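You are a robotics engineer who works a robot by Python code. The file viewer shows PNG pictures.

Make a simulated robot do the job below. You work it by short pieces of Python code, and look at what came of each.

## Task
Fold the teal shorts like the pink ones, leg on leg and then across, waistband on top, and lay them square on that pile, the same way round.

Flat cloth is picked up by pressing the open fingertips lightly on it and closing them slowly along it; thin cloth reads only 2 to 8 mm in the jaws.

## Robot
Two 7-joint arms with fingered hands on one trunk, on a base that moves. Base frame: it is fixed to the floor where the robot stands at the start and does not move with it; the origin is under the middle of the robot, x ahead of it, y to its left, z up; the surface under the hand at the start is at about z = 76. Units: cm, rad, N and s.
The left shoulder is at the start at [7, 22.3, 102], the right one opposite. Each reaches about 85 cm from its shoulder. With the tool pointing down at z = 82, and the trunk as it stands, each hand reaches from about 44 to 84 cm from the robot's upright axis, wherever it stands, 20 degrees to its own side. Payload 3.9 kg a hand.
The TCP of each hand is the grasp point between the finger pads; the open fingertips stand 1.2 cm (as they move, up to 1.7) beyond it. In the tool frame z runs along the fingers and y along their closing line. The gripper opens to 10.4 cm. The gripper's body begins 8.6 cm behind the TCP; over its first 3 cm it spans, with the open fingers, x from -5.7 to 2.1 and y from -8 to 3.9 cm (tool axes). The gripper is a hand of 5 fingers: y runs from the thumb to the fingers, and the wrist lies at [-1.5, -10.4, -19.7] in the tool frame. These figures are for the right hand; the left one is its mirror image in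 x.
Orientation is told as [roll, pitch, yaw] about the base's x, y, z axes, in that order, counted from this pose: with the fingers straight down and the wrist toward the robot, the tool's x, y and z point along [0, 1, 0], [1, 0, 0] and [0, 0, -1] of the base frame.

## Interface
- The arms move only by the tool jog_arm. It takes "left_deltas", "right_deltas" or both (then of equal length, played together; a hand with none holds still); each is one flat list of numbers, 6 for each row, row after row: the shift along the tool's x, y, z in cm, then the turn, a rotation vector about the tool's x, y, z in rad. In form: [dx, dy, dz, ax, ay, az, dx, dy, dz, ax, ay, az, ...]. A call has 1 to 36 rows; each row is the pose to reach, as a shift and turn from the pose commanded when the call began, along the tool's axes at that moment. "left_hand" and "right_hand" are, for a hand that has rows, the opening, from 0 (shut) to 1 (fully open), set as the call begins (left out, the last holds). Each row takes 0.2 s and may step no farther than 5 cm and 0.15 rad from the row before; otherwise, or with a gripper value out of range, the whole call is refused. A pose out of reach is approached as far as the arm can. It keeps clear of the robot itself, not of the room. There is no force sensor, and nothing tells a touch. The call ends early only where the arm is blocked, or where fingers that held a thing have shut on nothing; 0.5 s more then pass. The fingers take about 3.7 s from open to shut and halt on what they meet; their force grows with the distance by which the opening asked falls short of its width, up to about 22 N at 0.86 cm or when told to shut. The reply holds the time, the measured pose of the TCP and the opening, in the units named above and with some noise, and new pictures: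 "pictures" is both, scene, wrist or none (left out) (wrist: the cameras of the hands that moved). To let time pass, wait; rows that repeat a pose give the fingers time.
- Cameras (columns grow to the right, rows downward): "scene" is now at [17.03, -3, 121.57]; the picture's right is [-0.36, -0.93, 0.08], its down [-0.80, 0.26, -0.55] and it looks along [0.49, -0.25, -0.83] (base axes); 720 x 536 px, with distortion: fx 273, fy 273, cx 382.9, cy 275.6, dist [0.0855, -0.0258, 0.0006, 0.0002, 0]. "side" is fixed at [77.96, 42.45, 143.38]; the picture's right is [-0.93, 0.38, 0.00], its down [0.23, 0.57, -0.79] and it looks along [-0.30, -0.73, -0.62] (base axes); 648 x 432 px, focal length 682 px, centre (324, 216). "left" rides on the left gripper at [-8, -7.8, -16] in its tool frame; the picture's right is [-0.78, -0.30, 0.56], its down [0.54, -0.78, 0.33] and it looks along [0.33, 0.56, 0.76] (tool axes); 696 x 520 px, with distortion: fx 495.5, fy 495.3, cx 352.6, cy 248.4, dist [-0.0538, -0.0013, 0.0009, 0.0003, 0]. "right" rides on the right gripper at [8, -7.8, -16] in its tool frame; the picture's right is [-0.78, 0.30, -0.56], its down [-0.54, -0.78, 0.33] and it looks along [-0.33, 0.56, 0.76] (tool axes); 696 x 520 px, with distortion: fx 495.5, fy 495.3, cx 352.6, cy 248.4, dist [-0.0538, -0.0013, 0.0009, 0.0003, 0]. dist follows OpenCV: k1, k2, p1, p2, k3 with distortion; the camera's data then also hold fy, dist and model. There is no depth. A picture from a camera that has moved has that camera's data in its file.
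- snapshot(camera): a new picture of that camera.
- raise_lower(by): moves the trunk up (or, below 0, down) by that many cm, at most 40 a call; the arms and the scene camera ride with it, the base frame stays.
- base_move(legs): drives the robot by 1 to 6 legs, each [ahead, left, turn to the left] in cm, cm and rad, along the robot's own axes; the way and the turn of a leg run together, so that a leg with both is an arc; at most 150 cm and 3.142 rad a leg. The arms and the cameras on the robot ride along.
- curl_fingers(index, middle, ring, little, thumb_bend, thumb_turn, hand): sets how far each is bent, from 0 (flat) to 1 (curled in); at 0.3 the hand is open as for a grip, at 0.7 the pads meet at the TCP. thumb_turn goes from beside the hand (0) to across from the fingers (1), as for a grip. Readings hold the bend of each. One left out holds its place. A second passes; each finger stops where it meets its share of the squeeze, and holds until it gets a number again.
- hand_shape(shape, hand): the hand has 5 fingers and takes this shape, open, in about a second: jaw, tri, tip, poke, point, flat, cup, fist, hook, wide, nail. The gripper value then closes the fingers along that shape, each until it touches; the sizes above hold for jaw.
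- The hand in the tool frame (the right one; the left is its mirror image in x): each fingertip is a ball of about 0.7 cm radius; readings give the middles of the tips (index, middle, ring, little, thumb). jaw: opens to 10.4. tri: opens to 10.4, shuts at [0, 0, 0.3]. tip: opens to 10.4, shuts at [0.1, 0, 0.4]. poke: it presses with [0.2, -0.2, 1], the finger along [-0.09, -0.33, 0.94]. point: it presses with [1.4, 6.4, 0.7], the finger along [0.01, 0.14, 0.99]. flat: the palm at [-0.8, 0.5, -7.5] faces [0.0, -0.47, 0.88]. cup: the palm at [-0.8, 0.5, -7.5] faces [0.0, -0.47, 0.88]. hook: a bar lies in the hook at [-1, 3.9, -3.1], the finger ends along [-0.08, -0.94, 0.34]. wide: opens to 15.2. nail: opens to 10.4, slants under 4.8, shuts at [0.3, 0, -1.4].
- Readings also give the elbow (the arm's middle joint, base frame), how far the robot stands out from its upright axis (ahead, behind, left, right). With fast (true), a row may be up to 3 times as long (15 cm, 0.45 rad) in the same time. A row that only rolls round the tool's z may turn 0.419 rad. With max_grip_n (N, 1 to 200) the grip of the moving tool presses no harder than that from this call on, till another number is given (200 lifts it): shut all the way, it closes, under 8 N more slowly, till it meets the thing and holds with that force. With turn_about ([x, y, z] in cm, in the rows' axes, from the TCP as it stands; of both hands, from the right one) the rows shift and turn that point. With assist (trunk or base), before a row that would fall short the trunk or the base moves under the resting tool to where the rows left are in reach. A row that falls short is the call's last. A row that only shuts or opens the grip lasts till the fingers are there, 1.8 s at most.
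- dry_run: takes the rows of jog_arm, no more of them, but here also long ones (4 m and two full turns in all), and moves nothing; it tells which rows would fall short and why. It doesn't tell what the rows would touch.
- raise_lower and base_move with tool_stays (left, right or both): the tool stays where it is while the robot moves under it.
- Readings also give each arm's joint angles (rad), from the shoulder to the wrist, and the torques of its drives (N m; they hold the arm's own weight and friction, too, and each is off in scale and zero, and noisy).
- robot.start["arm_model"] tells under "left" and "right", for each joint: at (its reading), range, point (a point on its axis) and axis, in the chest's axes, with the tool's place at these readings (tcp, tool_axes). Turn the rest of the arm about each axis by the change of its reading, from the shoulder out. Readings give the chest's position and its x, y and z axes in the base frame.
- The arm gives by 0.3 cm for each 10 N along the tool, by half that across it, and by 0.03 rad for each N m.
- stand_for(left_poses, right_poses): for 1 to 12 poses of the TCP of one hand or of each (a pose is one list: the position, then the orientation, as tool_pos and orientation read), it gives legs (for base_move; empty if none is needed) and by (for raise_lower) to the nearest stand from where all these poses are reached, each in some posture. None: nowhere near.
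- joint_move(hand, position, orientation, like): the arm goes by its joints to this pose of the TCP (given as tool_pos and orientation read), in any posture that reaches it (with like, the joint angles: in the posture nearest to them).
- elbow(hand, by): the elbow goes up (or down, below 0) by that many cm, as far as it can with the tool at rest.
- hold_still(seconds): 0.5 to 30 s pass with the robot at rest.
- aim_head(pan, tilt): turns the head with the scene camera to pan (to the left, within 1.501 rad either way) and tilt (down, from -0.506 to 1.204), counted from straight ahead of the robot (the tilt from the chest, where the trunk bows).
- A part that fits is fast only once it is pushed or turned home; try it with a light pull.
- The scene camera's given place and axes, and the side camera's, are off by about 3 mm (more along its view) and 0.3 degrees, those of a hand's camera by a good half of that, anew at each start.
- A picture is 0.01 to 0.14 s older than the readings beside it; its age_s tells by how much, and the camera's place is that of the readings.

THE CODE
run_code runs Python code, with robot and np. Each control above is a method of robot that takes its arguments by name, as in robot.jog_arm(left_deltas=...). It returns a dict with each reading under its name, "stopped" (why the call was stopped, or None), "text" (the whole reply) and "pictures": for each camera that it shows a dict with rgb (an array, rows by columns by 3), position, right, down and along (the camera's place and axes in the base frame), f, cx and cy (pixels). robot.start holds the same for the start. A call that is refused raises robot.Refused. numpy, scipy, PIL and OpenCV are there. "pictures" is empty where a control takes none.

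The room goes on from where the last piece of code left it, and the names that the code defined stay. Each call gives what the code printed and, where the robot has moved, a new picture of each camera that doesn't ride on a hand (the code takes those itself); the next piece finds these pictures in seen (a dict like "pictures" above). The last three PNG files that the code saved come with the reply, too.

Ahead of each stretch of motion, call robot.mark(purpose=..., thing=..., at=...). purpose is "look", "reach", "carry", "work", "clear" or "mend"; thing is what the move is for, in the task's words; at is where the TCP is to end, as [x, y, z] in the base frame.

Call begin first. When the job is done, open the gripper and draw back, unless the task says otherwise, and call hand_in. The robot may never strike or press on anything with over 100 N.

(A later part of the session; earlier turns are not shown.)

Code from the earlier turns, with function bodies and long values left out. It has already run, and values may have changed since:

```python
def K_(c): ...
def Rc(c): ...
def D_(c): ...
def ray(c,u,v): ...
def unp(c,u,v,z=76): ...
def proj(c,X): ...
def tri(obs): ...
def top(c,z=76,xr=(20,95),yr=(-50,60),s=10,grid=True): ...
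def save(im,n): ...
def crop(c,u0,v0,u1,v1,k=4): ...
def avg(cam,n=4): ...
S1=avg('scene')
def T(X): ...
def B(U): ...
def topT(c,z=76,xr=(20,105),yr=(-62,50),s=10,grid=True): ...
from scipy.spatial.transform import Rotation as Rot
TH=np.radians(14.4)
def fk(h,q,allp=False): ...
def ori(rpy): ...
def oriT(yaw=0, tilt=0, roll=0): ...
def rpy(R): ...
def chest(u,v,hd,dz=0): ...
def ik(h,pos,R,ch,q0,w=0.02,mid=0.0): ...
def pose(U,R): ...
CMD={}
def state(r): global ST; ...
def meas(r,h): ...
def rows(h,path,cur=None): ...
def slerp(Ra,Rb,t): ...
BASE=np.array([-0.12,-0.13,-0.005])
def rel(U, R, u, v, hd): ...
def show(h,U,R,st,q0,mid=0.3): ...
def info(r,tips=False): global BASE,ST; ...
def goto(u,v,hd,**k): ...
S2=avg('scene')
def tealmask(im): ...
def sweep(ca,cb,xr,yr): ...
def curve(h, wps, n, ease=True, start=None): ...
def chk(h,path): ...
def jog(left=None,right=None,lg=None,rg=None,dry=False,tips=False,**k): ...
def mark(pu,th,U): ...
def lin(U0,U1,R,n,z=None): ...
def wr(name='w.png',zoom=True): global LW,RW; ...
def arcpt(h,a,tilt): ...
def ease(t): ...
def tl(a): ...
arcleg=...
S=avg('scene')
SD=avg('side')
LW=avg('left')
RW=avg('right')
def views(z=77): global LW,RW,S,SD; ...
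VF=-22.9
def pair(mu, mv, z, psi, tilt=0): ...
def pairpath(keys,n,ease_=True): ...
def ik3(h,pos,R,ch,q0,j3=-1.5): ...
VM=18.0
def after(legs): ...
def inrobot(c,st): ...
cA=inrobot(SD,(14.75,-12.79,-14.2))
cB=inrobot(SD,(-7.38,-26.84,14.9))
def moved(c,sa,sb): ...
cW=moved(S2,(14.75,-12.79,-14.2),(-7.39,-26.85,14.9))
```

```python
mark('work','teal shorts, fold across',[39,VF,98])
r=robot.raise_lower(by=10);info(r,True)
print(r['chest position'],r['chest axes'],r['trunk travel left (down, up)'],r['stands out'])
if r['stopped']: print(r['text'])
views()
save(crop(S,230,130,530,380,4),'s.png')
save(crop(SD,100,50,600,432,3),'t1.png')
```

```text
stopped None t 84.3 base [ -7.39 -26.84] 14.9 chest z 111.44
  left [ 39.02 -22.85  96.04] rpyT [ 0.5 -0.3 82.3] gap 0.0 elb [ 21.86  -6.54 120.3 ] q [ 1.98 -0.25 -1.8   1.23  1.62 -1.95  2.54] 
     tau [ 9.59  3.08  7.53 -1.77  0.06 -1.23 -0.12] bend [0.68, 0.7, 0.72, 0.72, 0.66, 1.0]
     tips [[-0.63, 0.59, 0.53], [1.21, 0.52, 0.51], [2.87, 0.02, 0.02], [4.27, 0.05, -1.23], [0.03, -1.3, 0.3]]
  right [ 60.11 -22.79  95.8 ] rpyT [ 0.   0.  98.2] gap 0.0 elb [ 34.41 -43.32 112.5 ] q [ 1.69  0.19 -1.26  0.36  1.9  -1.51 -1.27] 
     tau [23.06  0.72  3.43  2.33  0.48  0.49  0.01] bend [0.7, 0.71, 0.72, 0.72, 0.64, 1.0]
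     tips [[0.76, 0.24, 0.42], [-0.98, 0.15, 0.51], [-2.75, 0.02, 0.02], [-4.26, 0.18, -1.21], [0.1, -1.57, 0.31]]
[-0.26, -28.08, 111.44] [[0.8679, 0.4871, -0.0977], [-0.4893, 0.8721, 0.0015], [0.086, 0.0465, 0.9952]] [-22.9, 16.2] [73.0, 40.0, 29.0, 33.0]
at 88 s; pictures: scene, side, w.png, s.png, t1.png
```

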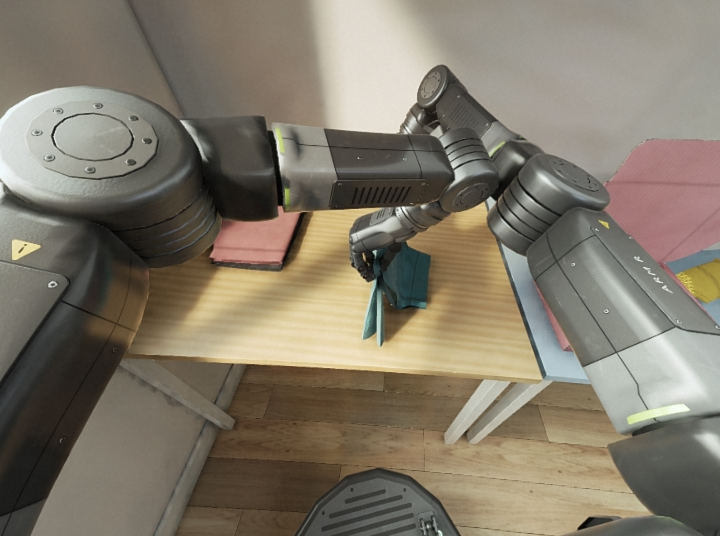

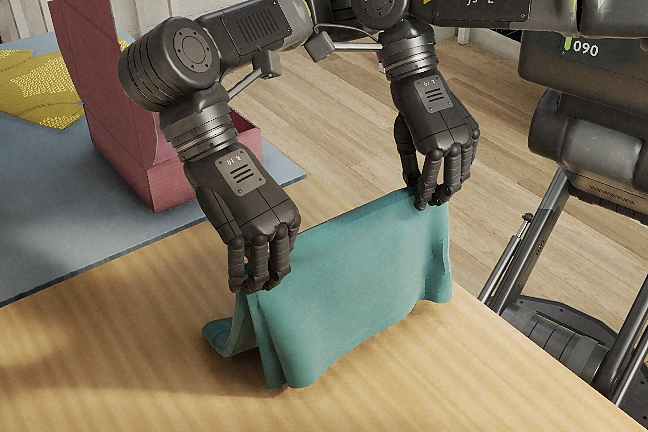

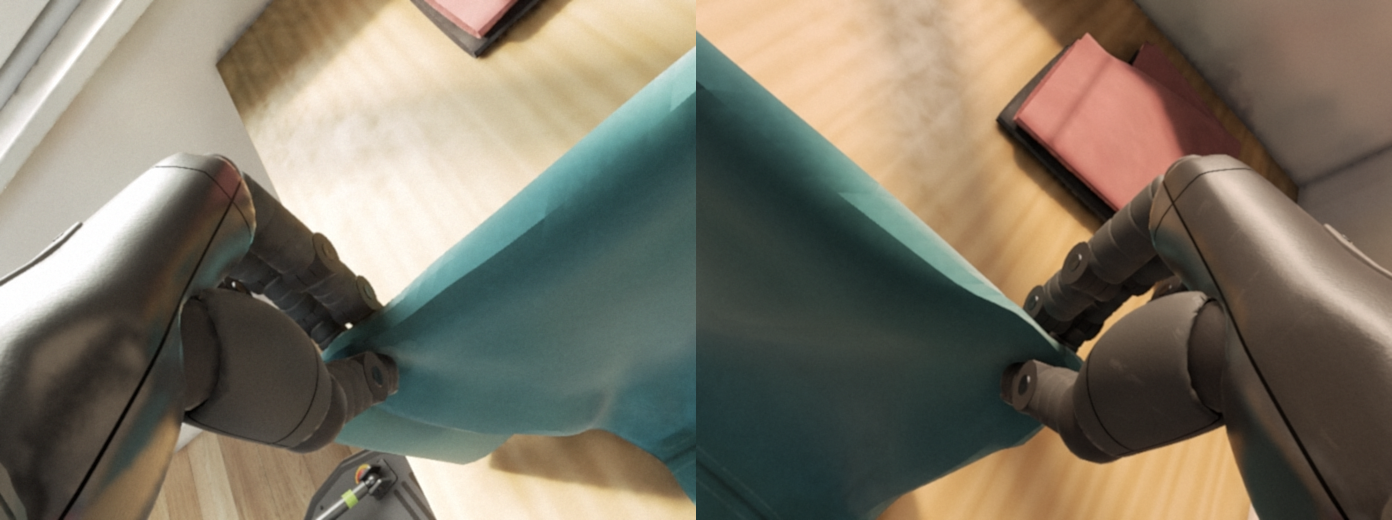

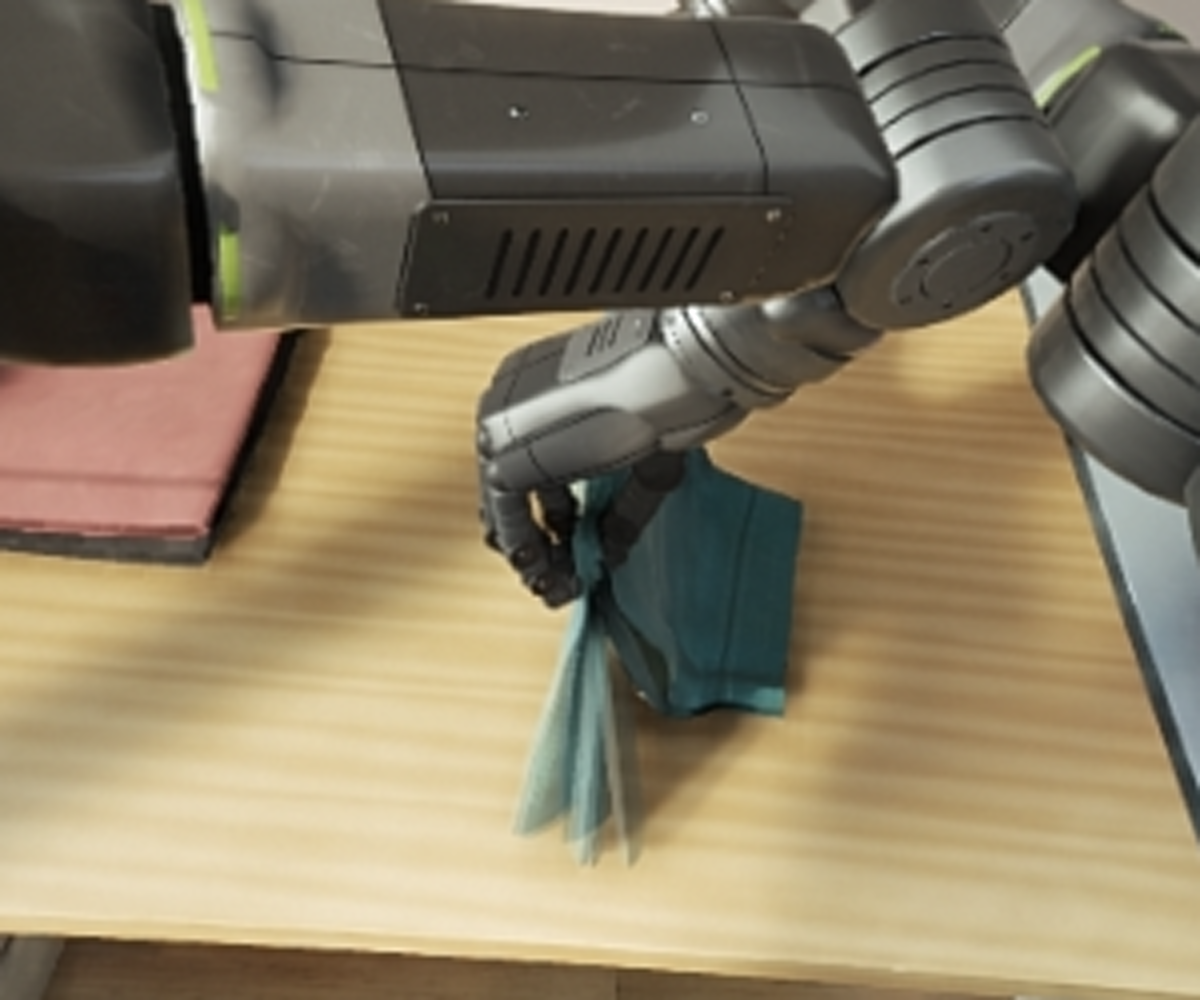

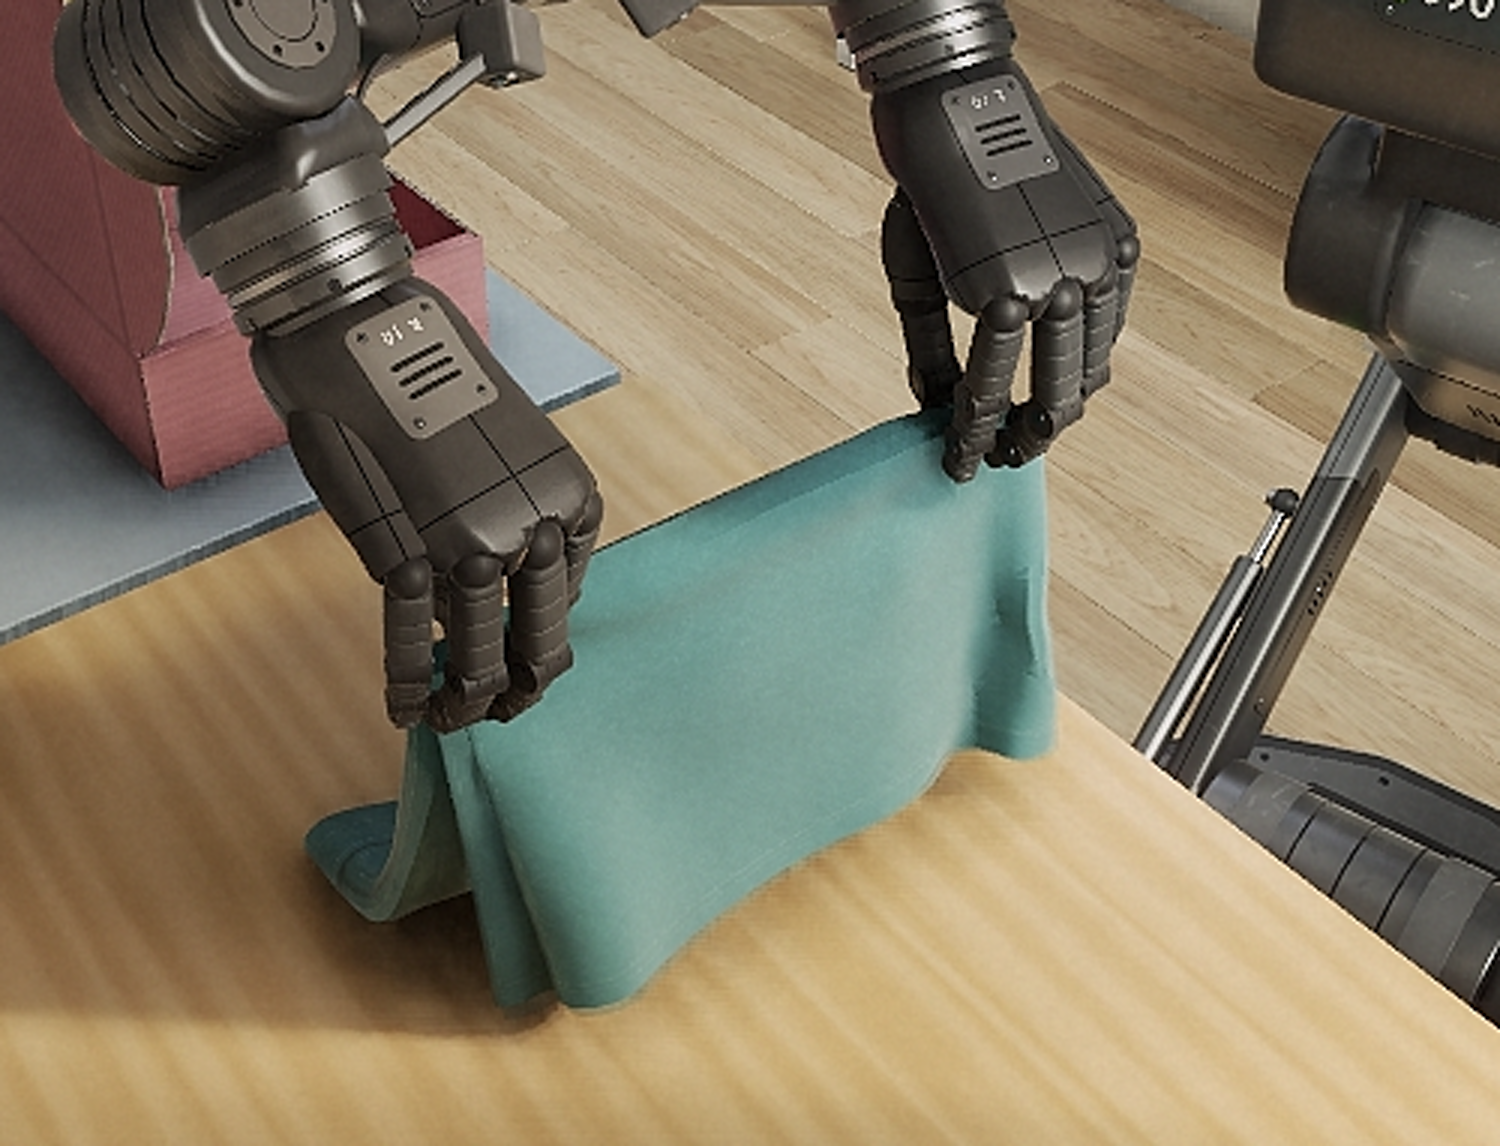

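```python
for h in ['left','right']: CMD[h]=meas(r,h)
Rz=Rot.from_euler('z',-BASE[2]).as_matrix()
C0p=Rz@(np.array(r['chest position'])-[BASE[0],BASE[1],0]);C0R=Rz@np.array(r['chest axes']).T
print(C0p,C0R)
def relkey(k,st):
    p,R=rel([k[0],k[1],k[2]],oriT(k[3]),*st);U=T(p)
    return (U[0],U[1],U[2],k[3]+np.degrees(BASE[2]-TH)-st[2],k[4])
HALF=10.55
for st in [(24.5,-20.5,17),(25,-19,17),(25,-21,20)]:
    print(st);ch=chest(*st)
    q={'left':np.array([2,.4,-1.5,1.4,1.2,-1.3,.8]),'right':np.array([2,.2,-1.5,1.2,1.2,-1.3,.8])}
    ks=[(54,VM,105.5,0,-5),(60,VM,97,0,-10),(70,VM,88,0,-15),(79,VM,81,0,-15)]
    for k in ks:
        a,b=pair(*k);s=''
        for h,pp in (('left',a),('right',b)):
            q[h],e=ik3(h,pp[0],pp[1],ch,q[h],-1.7 if h=='left' else -1.35);pts=fk(h,q[h],True)[2]
            s+=f' | {h[0]} e={e:.1f} elb {T(ch[0]+ch[1]@pts[3]).round(0)} q2,4,6 {q[h][[1,3,5]]}'
        print('  ',k,s)
    keys=[(49.55,VF,96,90,0),(48,-22,103,83,0),(42,-16,106,55,0)]+[relkey(k,st) for k in ks]
    print(np.round(keys[3],1))
    pl,pr=pairpath(keys,36,False);jog(pl,pr,dry=True)
```

```text
[  0.07  -0.33 111.44] [[ 1.   0.   0.1]
 [-0.   1.  -0. ]
 [-0.1  0.   1. ]]
(24.5, -20.5, 17)
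   (54, 18.0, 105.5, 0, -5)  | l e=0.0 elb [ 18.  34. 114.] q2,4,6 [ 1.43  1.86 -1.39] | r e=0.0 elb [ 60. -22. 121.] q2,4,6 [-0.28  1.49 -1.91]
   (60, 18.0, 97, 0, -10)  | l e=0.0 elb [ 24.  34. 114.] q2,4,6 [ 1.27  1.73 -1.22] | r e=0.0 elb [ 63. -24. 112.] q2,4,6 [-0.2   1.46 -1.86]
   (70, 18.0, 88, 0, -15)  | l e=0.0 elb [ 35.  32. 112.] q2,4,6 [ 0.92  1.29 -1.11] | r e=0.0 elb [ 63. -25. 106.] q2,4,6 [-0.14  1.17 -1.63]
   (79, 18.0, 81, 0, -15)  | l e=0.0 elb [ 45.  24. 108.] q2,4,6 [ 0.53  0.65 -1.04] | r e=0.0 elb [ 61. -23. 104.] q2,4,6 [-0.24  0.67 -1.34]
[ 23.5  10.6 105.5  -2.1  -5. ]
[array([3.77, 0.1 ]), array([3.77, 0.1 ])] every row is in reach
left 
(25, -19, 17)
   (54, 18.0, 105.5, 0, -5)  | l e=0.0 elb [ 18.  36. 114.] q2,4,6 [ 1.44  1.92 -1.4 ] | r e=0.0 elb [ 61. -21. 121.] q2,4,6 [-0.25  1.56 -1.91]
   (60, 18.0, 97, 0, -10)  | l e=0.0 elb [ 24.  36. 114.] q2,4,6 [ 1.28  1.79 -1.22] | r e=0.0 elb [ 64. -23. 112.] q2,4,6 [-0.16  1.54 -1.88]
   (70, 18.0, 88, 0, -15)  | l e=0.0 elb [ 35.  33. 112.] q2,4,6 [ 0.93  1.36 -1.1 ] | r e=0.0 elb [ 64. -25. 105.] q2,4,6 [-0.09  1.26 -1.65]
   (79, 18.0, 81, 0, -15)  | l e=0.0 elb [ 45.  27. 108.] q2,4,6 [ 0.57  0.78 -1.02] | r e=0.0 elb [ 63. -24. 103.] q2,4,6 [-0.16  0.82 -1.38]
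[ 22.9   9.1 105.5  -2.1  -5. ]
[array([3.76, 0.1 ]), array([3.76, 0.1 ])] every row is in reach
left 
(25, -21, 20)
   (54, 18.0, 105.5, 0, -5)  | l e=0.0 elb [ 17.  33. 115.] q2,4,6 [ 1.37  1.82 -1.36] | r e=0.0 elb [ 61. -21. 121.] q2,4,6 [-0.26  1.51 -1.93]
   (60, 18.0, 97, 0, -10)  | l e=0.0 elb [ 23.  34. 115.] q2,4,6 [ 1.2   1.69 -1.21] | r e=0.0 elb [ 64. -23. 112.] q2,4,6 [-0.16  1.49 -1.88]
   (70, 18.0, 88, 0, -15)  | l e=0.0 elb [ 35.  31. 112.] q2,4,6 [ 0.84  1.24 -1.11] | r e=0.0 elb [ 65. -25. 105.] q2,4,6 [-0.09  1.23 -1.65]
   (79, 18.0, 81, 0, -15)  | l e=0.0 elb [ 46.  22. 108.] q2,4,6 [ 0.42  0.53 -1.06] | r e=0.0 elb [ 63. -24. 103.] q2,4,6 [-0.16  0.78 -1.38]
[ 24.9   9.5 105.5  -5.1  -5. ]
[array([3.76, 0.1 ]), array([3.76, 0.1 ])] every row is in reach
left
at 88 s; pictures: scene, side
```

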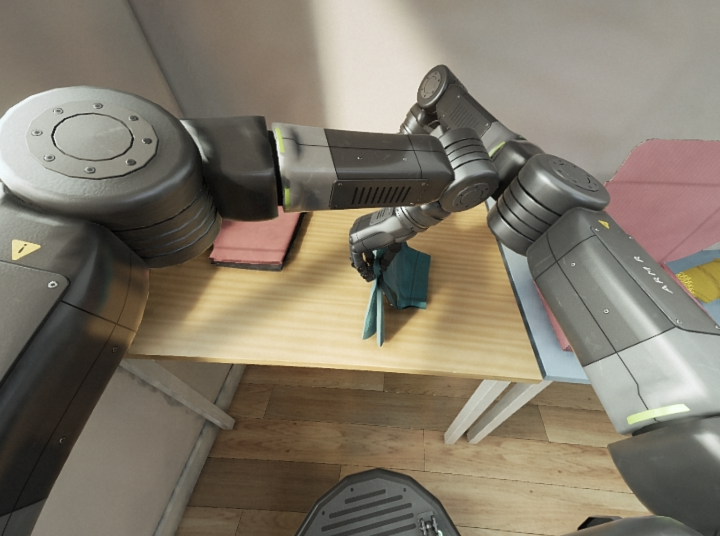

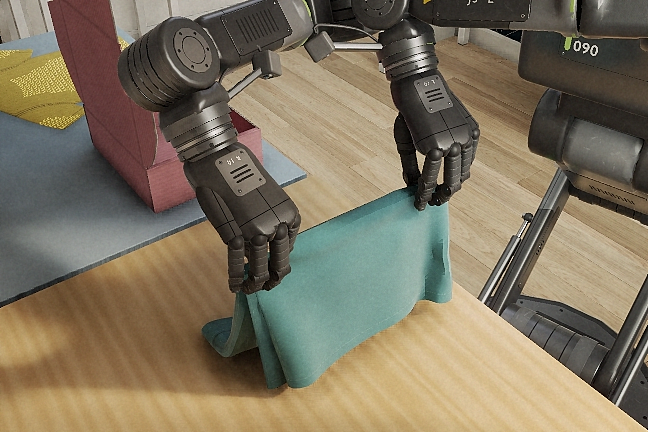

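```python
STP=(24.5,-21,18.5)
k1=relkey((54,17,106.5,0,-5),STP);print(np.round(k1,1))
keys=[(49.55,VF,96,90,0),(48,-22,103.5,84,0),(41,-14,106.5,52,0),k1]
pl,pr=pairpath(keys,30);jog(pl,pr,dry=True)
d=robot.dry_run(left_deltas=rows('left',pl),right_deltas=rows('right',pr))
if 'every row' in d['text']:
    mark('carry','folded teal shorts',[54,27.5,106.5])
    r=jog(pl,pr,tips=True);print(r['stands out'])
    views()
    save(crop(S,0,0,720,536,2),'s.png')
    save(crop(SD,200,0,648,432,2),'t1.png')
```

```text
[ 24.4   9.3 106.5  -3.6  -5. ]
[array([3.2 , 0.12]), array([2.93, 0.12])] every row is in reach
left 
stopped None t 95.2 base [ -7.38 -26.84] 14.9 chest z 111.26
  left [ 25.09  19.86 106.38] rpyT [ -1.    4.5 -12. ] gap 0.0 elb [-10.66  28.03 115.2 ] q [ 2.24  1.37 -1.7   1.84  1.8  -1.39  0.04] 
     tau [ 4.38 -4.83  9.52 -2.1  -0.17  0.79 -0.14] bend [0.67, 0.71, 0.72, 0.72, 0.68, 0.99]
     tips [[-0.73, 0.61, 0.52], [1.13, 0.23, 0.54], [2.87, 0.02, 0.02], [4.27, 0.05, -1.23], [-0.59, -1.16, 0.29]]
  right [ 23.64  -1.13 106.67] rpyT [0.1 5.  4.4] gap 0.0 elb [ 24.82 -32.39 128.9 ] q [ 2.27 -0.21 -1.57  1.51  1.64 -1.65  1.88] 
     tau [12.6   5.64  6.2  -2.36 -0.49 -0.3  -0.02] bend [0.7, 0.7, 0.71, 0.72, 0.64, 1.0]
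     tips [[0.7, 0.14, 0.41], [-0.95, 0.24, 0.64], [-2.79, 0.19, 0.17], [-4.26, 0.18, -1.21], [-0.27, -1.57, 0.32]]
[49.0, 40.0, 61.0, 28.0]
at 96 s; pictures: scene, side, w.png, s.png, t1.png
```

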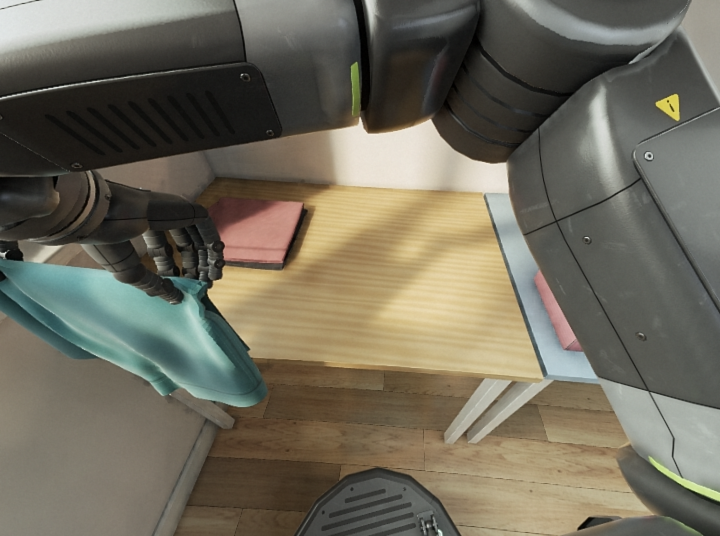

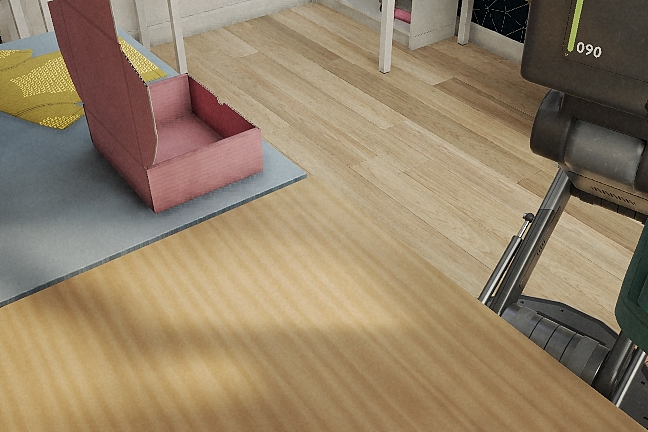

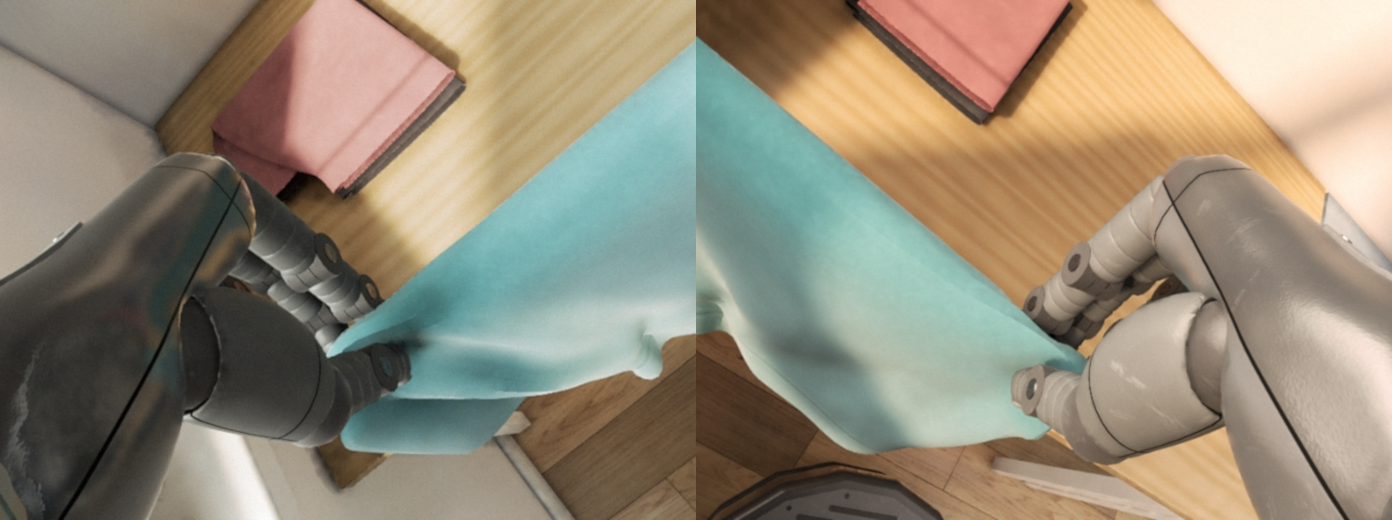

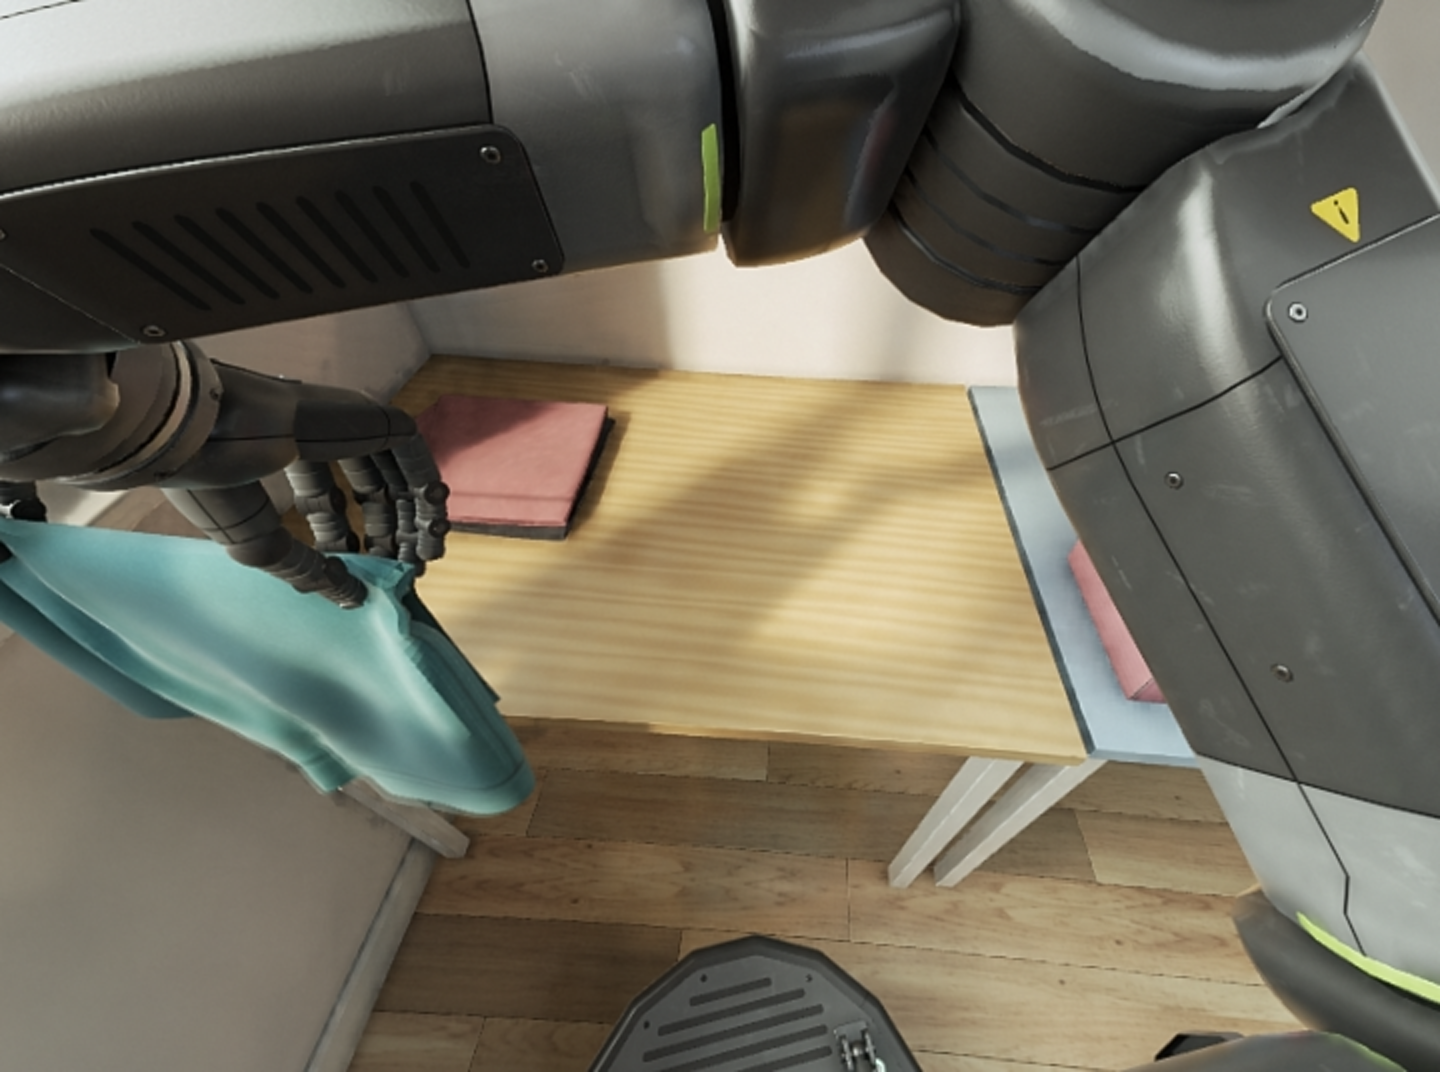

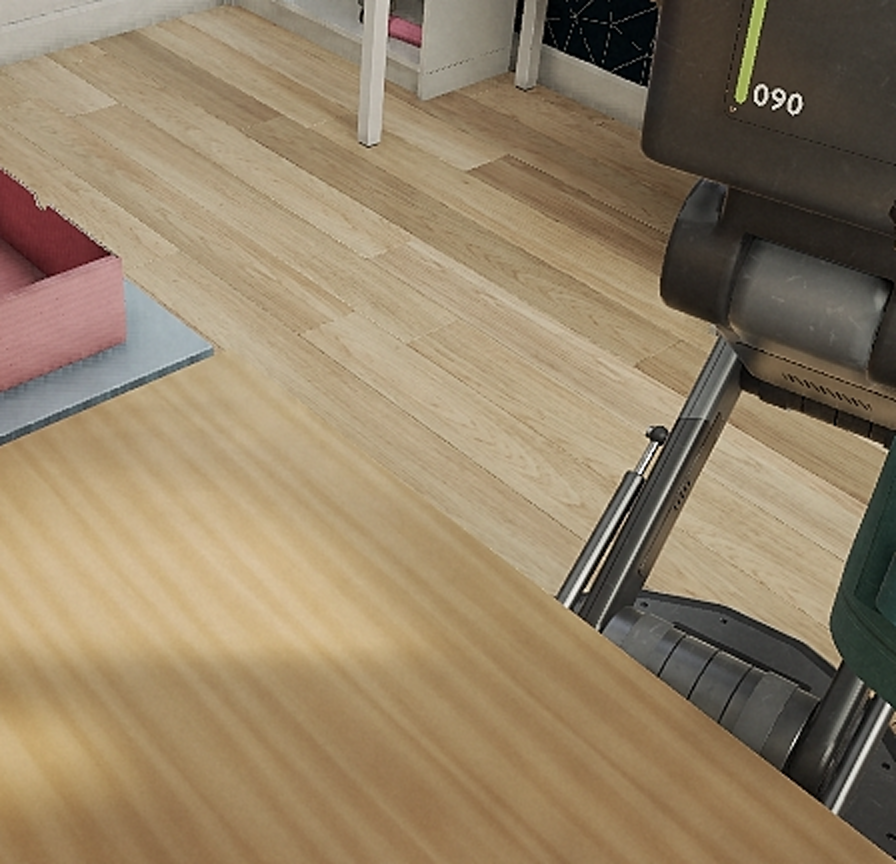

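```python
print(r['trunk travel left (down, up)'])
for u in [76,80,84,88,92]:
  for vm in [-15,-5,10]:
    d=robot.stand_for(left_poses=[pose([u,vm+12,92],oriT())],right_poses=[pose([u,vm-12,92],oriT())])
    print(u,vm,d['text'].replace('\n',' '),after(d['legs']) if d.get('legs') else '')
a,b=pair(79,VM,81,0,-15)
d=robot.stand_for(left_poses=[pose(T(a[0]),a[1])],right_poses=[pose(T(b[0]),b[1])]);print(d['text'],after(d['legs']) if d.get('legs') else '')
```

```text
[-22.9, 16.2]
76 -15 legs: [[30.0, 0.0, 0.0]] by: 0.0 (array([ 21.6, -19.1]), np.float64(14.9))
76 -5 legs: [[30.0, 0.0, 0.0]] by: 0.0 (array([ 21.6, -19.1]), np.float64(14.9))
76 10 legs: [[30.0, 0.0, 0.0]] by: 0.0 (array([ 21.6, -19.1]), np.float64(14.9))
80 -15 legs: [[30.0, 0.0, 0.0]] by: 0.0 (array([ 21.6, -19.1]), np.float64(14.9))
80 -5 legs: [[30.0, 0.0, 0.0]] by: 0.0 (array([ 21.6, -19.1]), np.float64(14.9))
80 10 legs: [[30.0, 7.5, 0.0]] by: -10.0 (array([ 19.7, -11.9]), np.float64(14.9))
84 -15 legs: [[30.0, 0.0, 0.0], [0.0, 0.0, -0.262]] by: 0.0 (array([ 21.6, -19.1]), np.float64(-0.1))
84 -5 legs: [[37.5, 0.0, 0.0]] by: 10.0 (array([ 28.9, -17.2]), np.float64(14.9))
84 10 legs: [[37.5, 15.0, 0.0], [0.0, 0.0, -0.262]] by: 0.0 (array([25. , -2.7]), np.float64(-0.1))
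88 -15 legs: [[37.5, 7.5, 0.0], [0.0, 0.0, -0.262]] by: 0.0 (array([26.9, -9.9]), np.float64(-0.1))
88 -5 legs: [[37.5, 7.5, 0.0], [0.0, 0.0, -0.262]] by: 0.0 (array([26.9, -9.9]), np.float64(-0.1))
88 10 legs: [[45.0, 15.0, 0.0]] by: 10.0 (array([32.2, -0.7]), np.float64(14.9))
92 -15 legs: [[45.0, 0.0, 0.0], [0.0, 0.0, -0.262]] by: 10.0 (array([ 36.1, -15.2]), np.float64(-0.1))
92 -5 legs: [[45.0, 0.0, 0.0], [0.0, 0.0, -0.262]] by: 10.0 (array([ 36.1, -15.2]), np.float64(-0.1))
92 10 legs: [[45.0, 15.0, 0.0], [0.0, 0.0, -0.262]] by: 10.0 (array([32.2, -0.7]), np.float64(-0.1))
legs: [[45.0, 15.0, 0.0]]
by: 10.0 (array([32.2, -0.7]), np.float64(14.9))
at 96 s; pictures: scene, side
```

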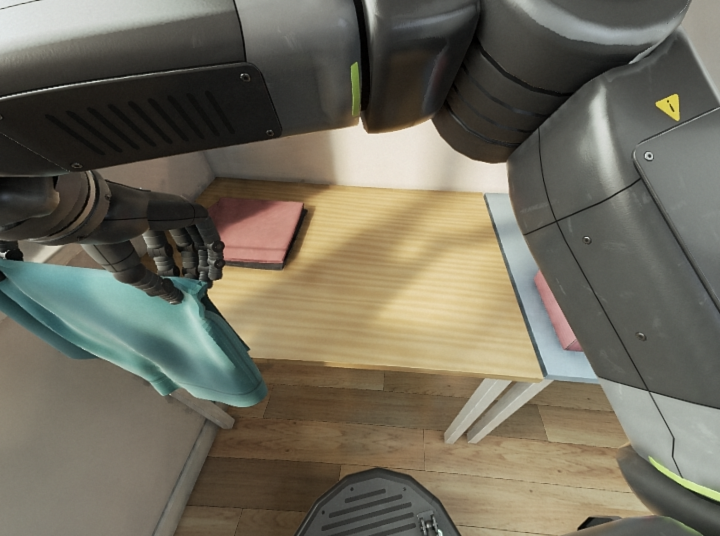

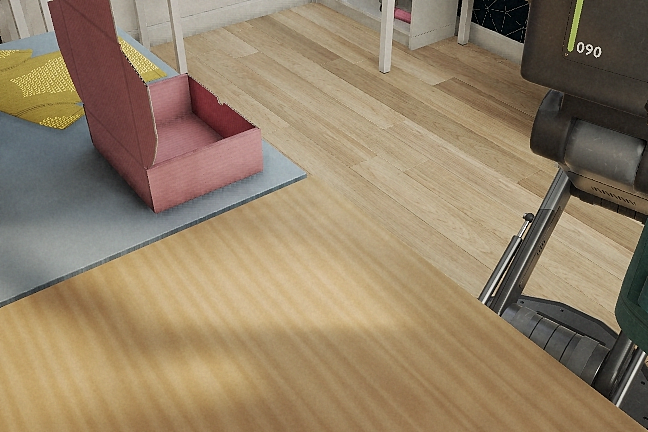

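```python
HALF=10.45
for st in [(22.5,-19.5,17),(22.5,-20.5,16),(23,-20,15)]:
    print(st);ch=chest(*st)
    q={h:np.array(ST[h+'_joint angles']) for h in ['left','right']}
    ks=[(54,VM,105.5,0,-5),(60,VM,97,0,-10),(70,VM,88,0,-15),(79,VM,81,0,-15)]
    for k in ks:
        a,b=pair(*k);s=''
        for h,pp in (('left',a),('right',b)):
            q[h],e=ik3(h,pp[0],pp[1],ch,q[h],-1.7 if h=='left' else -1.55);pts=fk(h,q[h],True)[2]
            s+=f' | {h[0]} e={e:.1f} elb {T(ch[0]+ch[1]@pts[3]).round(0)} q2,4,6 {q[h][[1,3,5]]}'
        print('  ',k,s)
    keys=[k1]+[relkey(k,st) for k in ks]
    pl,pr=pairpath(keys,20,False);jog(pl,pr,dry=True)
```

```text
(22.5, -19.5, 17)
   (54, 18.0, 105.5, 0, -5)  | l e=0.0 elb [ 18.  35. 115.] q2,4,6 [ 1.37  1.84 -1.36] | r e=0.0 elb [ 57. -24. 127.] q2,4,6 [-0.21  1.51 -1.67]
   (60, 18.0, 97, 0, -10)  | l e=0.0 elb [ 24.  35. 115.] q2,4,6 [ 1.21  1.69 -1.21] | r e=0.0 elb [ 61. -25. 117.] q2,4,6 [-0.13  1.46 -1.65]
   (70, 18.0, 88, 0, -15)  | l e=0.0 elb [ 35.  32. 112.] q2,4,6 [ 0.85  1.23 -1.11] | r e=0.0 elb [ 62. -26. 110.] q2,4,6 [-0.1   1.14 -1.48]
   (79, 18.0, 81, 0, -15)  | l e=0.0 elb [ 46.  22. 108.] q2,4,6 [ 0.41  0.48 -1.06] | r e=0.0 elb [ 60. -22. 106.] q2,4,6 [-0.24  0.59 -1.24]
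[array([2.02, 0.03]), array([2.02, 0.03])] every row is in reach
left 
(22.5, -20.5, 16)
   (54, 18.0, 105.5, 0, -5)  | l e=0.0 elb [ 18.  34. 115.] q2,4,6 [ 1.4   1.82 -1.38] | r e=0.0 elb [ 56. -24. 126.] q2,4,6 [-0.25  1.45 -1.66]
   (60, 18.0, 97, 0, -10)  | l e=0.0 elb [ 24.  34. 114.] q2,4,6 [ 1.24  1.68 -1.22] | r e=0.0 elb [ 60. -25. 117.] q2,4,6 [-0.18  1.4  -1.64]
   (70, 18.0, 88, 0, -15)  | l e=0.0 elb [ 35.  31. 112.] q2,4,6 [ 0.88  1.22 -1.11] | r e=0.0 elb [ 61. -25. 110.] q2,4,6 [-0.16  1.06 -1.47]
   (79, 18.0, 81, 0, -15)  | l e=0.0 elb [ 46.  22. 107.] q2,4,6 [ 0.44  0.45 -1.07] | r e=0.0 elb [ 57. -20. 106.] q2,4,6 [-0.36  0.39 -1.2 ]
[array([2.12, 0.04]), array([2.12, 0.04])] every row is in reach
left 
(23, -20, 15)
   (54, 18.0, 105.5, 0, -5)  | l e=0.0 elb [ 18.  35. 114.] q2,4,6 [ 1.44  1.86 -1.4 ] | r e=0.0 elb [ 56. -24. 127.] q2,4,6 [-0.26  1.46 -1.65]
   (60, 18.0, 97, 0, -10)  | l e=0.0 elb [ 24.  35. 114.] q2,4,6 [ 1.28  1.72 -1.23] | r e=0.0 elb [ 61. -25. 117.] q2,4,6 [-0.19  1.42 -1.64]
   (70, 18.0, 88, 0, -15)  | l e=0.0 elb [ 35.  32. 112.] q2,4,6 [ 0.93  1.28 -1.11] | r e=0.0 elb [ 62. -25. 110.] q2,4,6 [-0.16  1.09 -1.47]
   (79, 18.0, 81, 0, -15)  | l e=0.0 elb [ 45.  24. 108.] q2,4,6 [ 0.53  0.62 -1.04] | r e=0.0 elb [ 58. -21. 106.] q2,4,6 [-0.34  0.46 -1.22]
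[array([2.26, 0.05]), array([2.26, 0.05])] every row is in reach
left
at 96 s; pictures: scene, side
```

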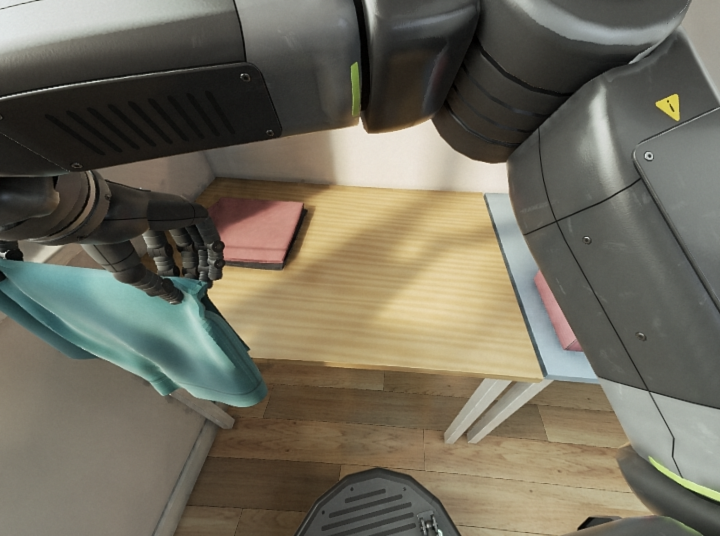

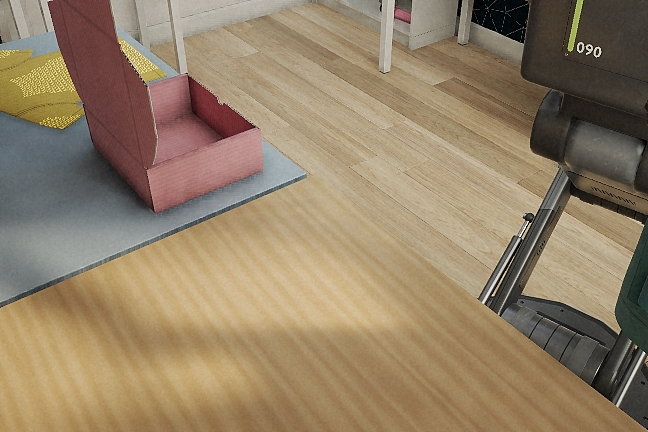

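```python
STP=(22.5,-20,16.5)
mark('carry','folded teal shorts',[53,28,106.5])
r=robot.base_move(legs=[arcleg(*STP)]);info(r,True)
if r['stopped']: print(r['text'])
for h in ['left','right']: CMD[h]=meas(r,h)
mark('look','pile',T(r['left_tool_pos']))
r=robot.aim_head(pan=0.55,tilt=0.8)
def pv(z=78.6):
    global S,LW,RW
    S=avg('scene',3);LW=avg('left',3);RW=avg('right',3)
    save(np.hstack([LW['rgb'],RW['rgb']]),'w.png')
    save(crop(S,160,100,600,470,3),'s.png')
    save(np.hstack([topT(c,z,(42,92),(-4,42),12) for c in (S,LW,RW)]),'t1.png')
pv()
```

```text
stopped None t 99.0 base [ 22.78 -19.55] 17.3 chest z 111.26
  left [ 53.51  28.24 106.35] rpyT [-1.1  4.6 -9.7] gap 0.0 elb [ 17.44  34.96 115.2 ] q [ 2.24  1.37 -1.7   1.84  1.8  -1.39  0.04] 
     tau [ 5.12 -4.55  9.55 -2.05 -0.13  0.75 -0.18] bend [0.67, 0.71, 0.72, 0.72, 0.68, 0.99]
     tips [[-0.73, 0.61, 0.52], [1.13, 0.23, 0.54], [2.87, 0.02, 0.02], [4.27, 0.05, -1.23], [-0.59, -1.16, 0.29]]
  right [ 52.92   7.19 106.63] rpyT [0.1 5.  6.7] gap 0.0 elb [ 55.27 -24.   128.9 ] q [ 2.27 -0.21 -1.57  1.51  1.64 -1.65  1.88] 
     tau [12.9   5.93  6.36 -2.13 -0.48 -0.31  0.07] bend [0.7, 0.7, 0.71, 0.72, 0.64, 1.0]
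     tips [[0.7, 0.14, 0.41], [-0.95, 0.24, 0.64], [-2.79, 0.19, 0.17], [-4.26, 0.18, -1.21], [-0.27, -1.57, 0.32]]
at 102 s; pictures: scene, side, w.png, s.png, t1.png
```

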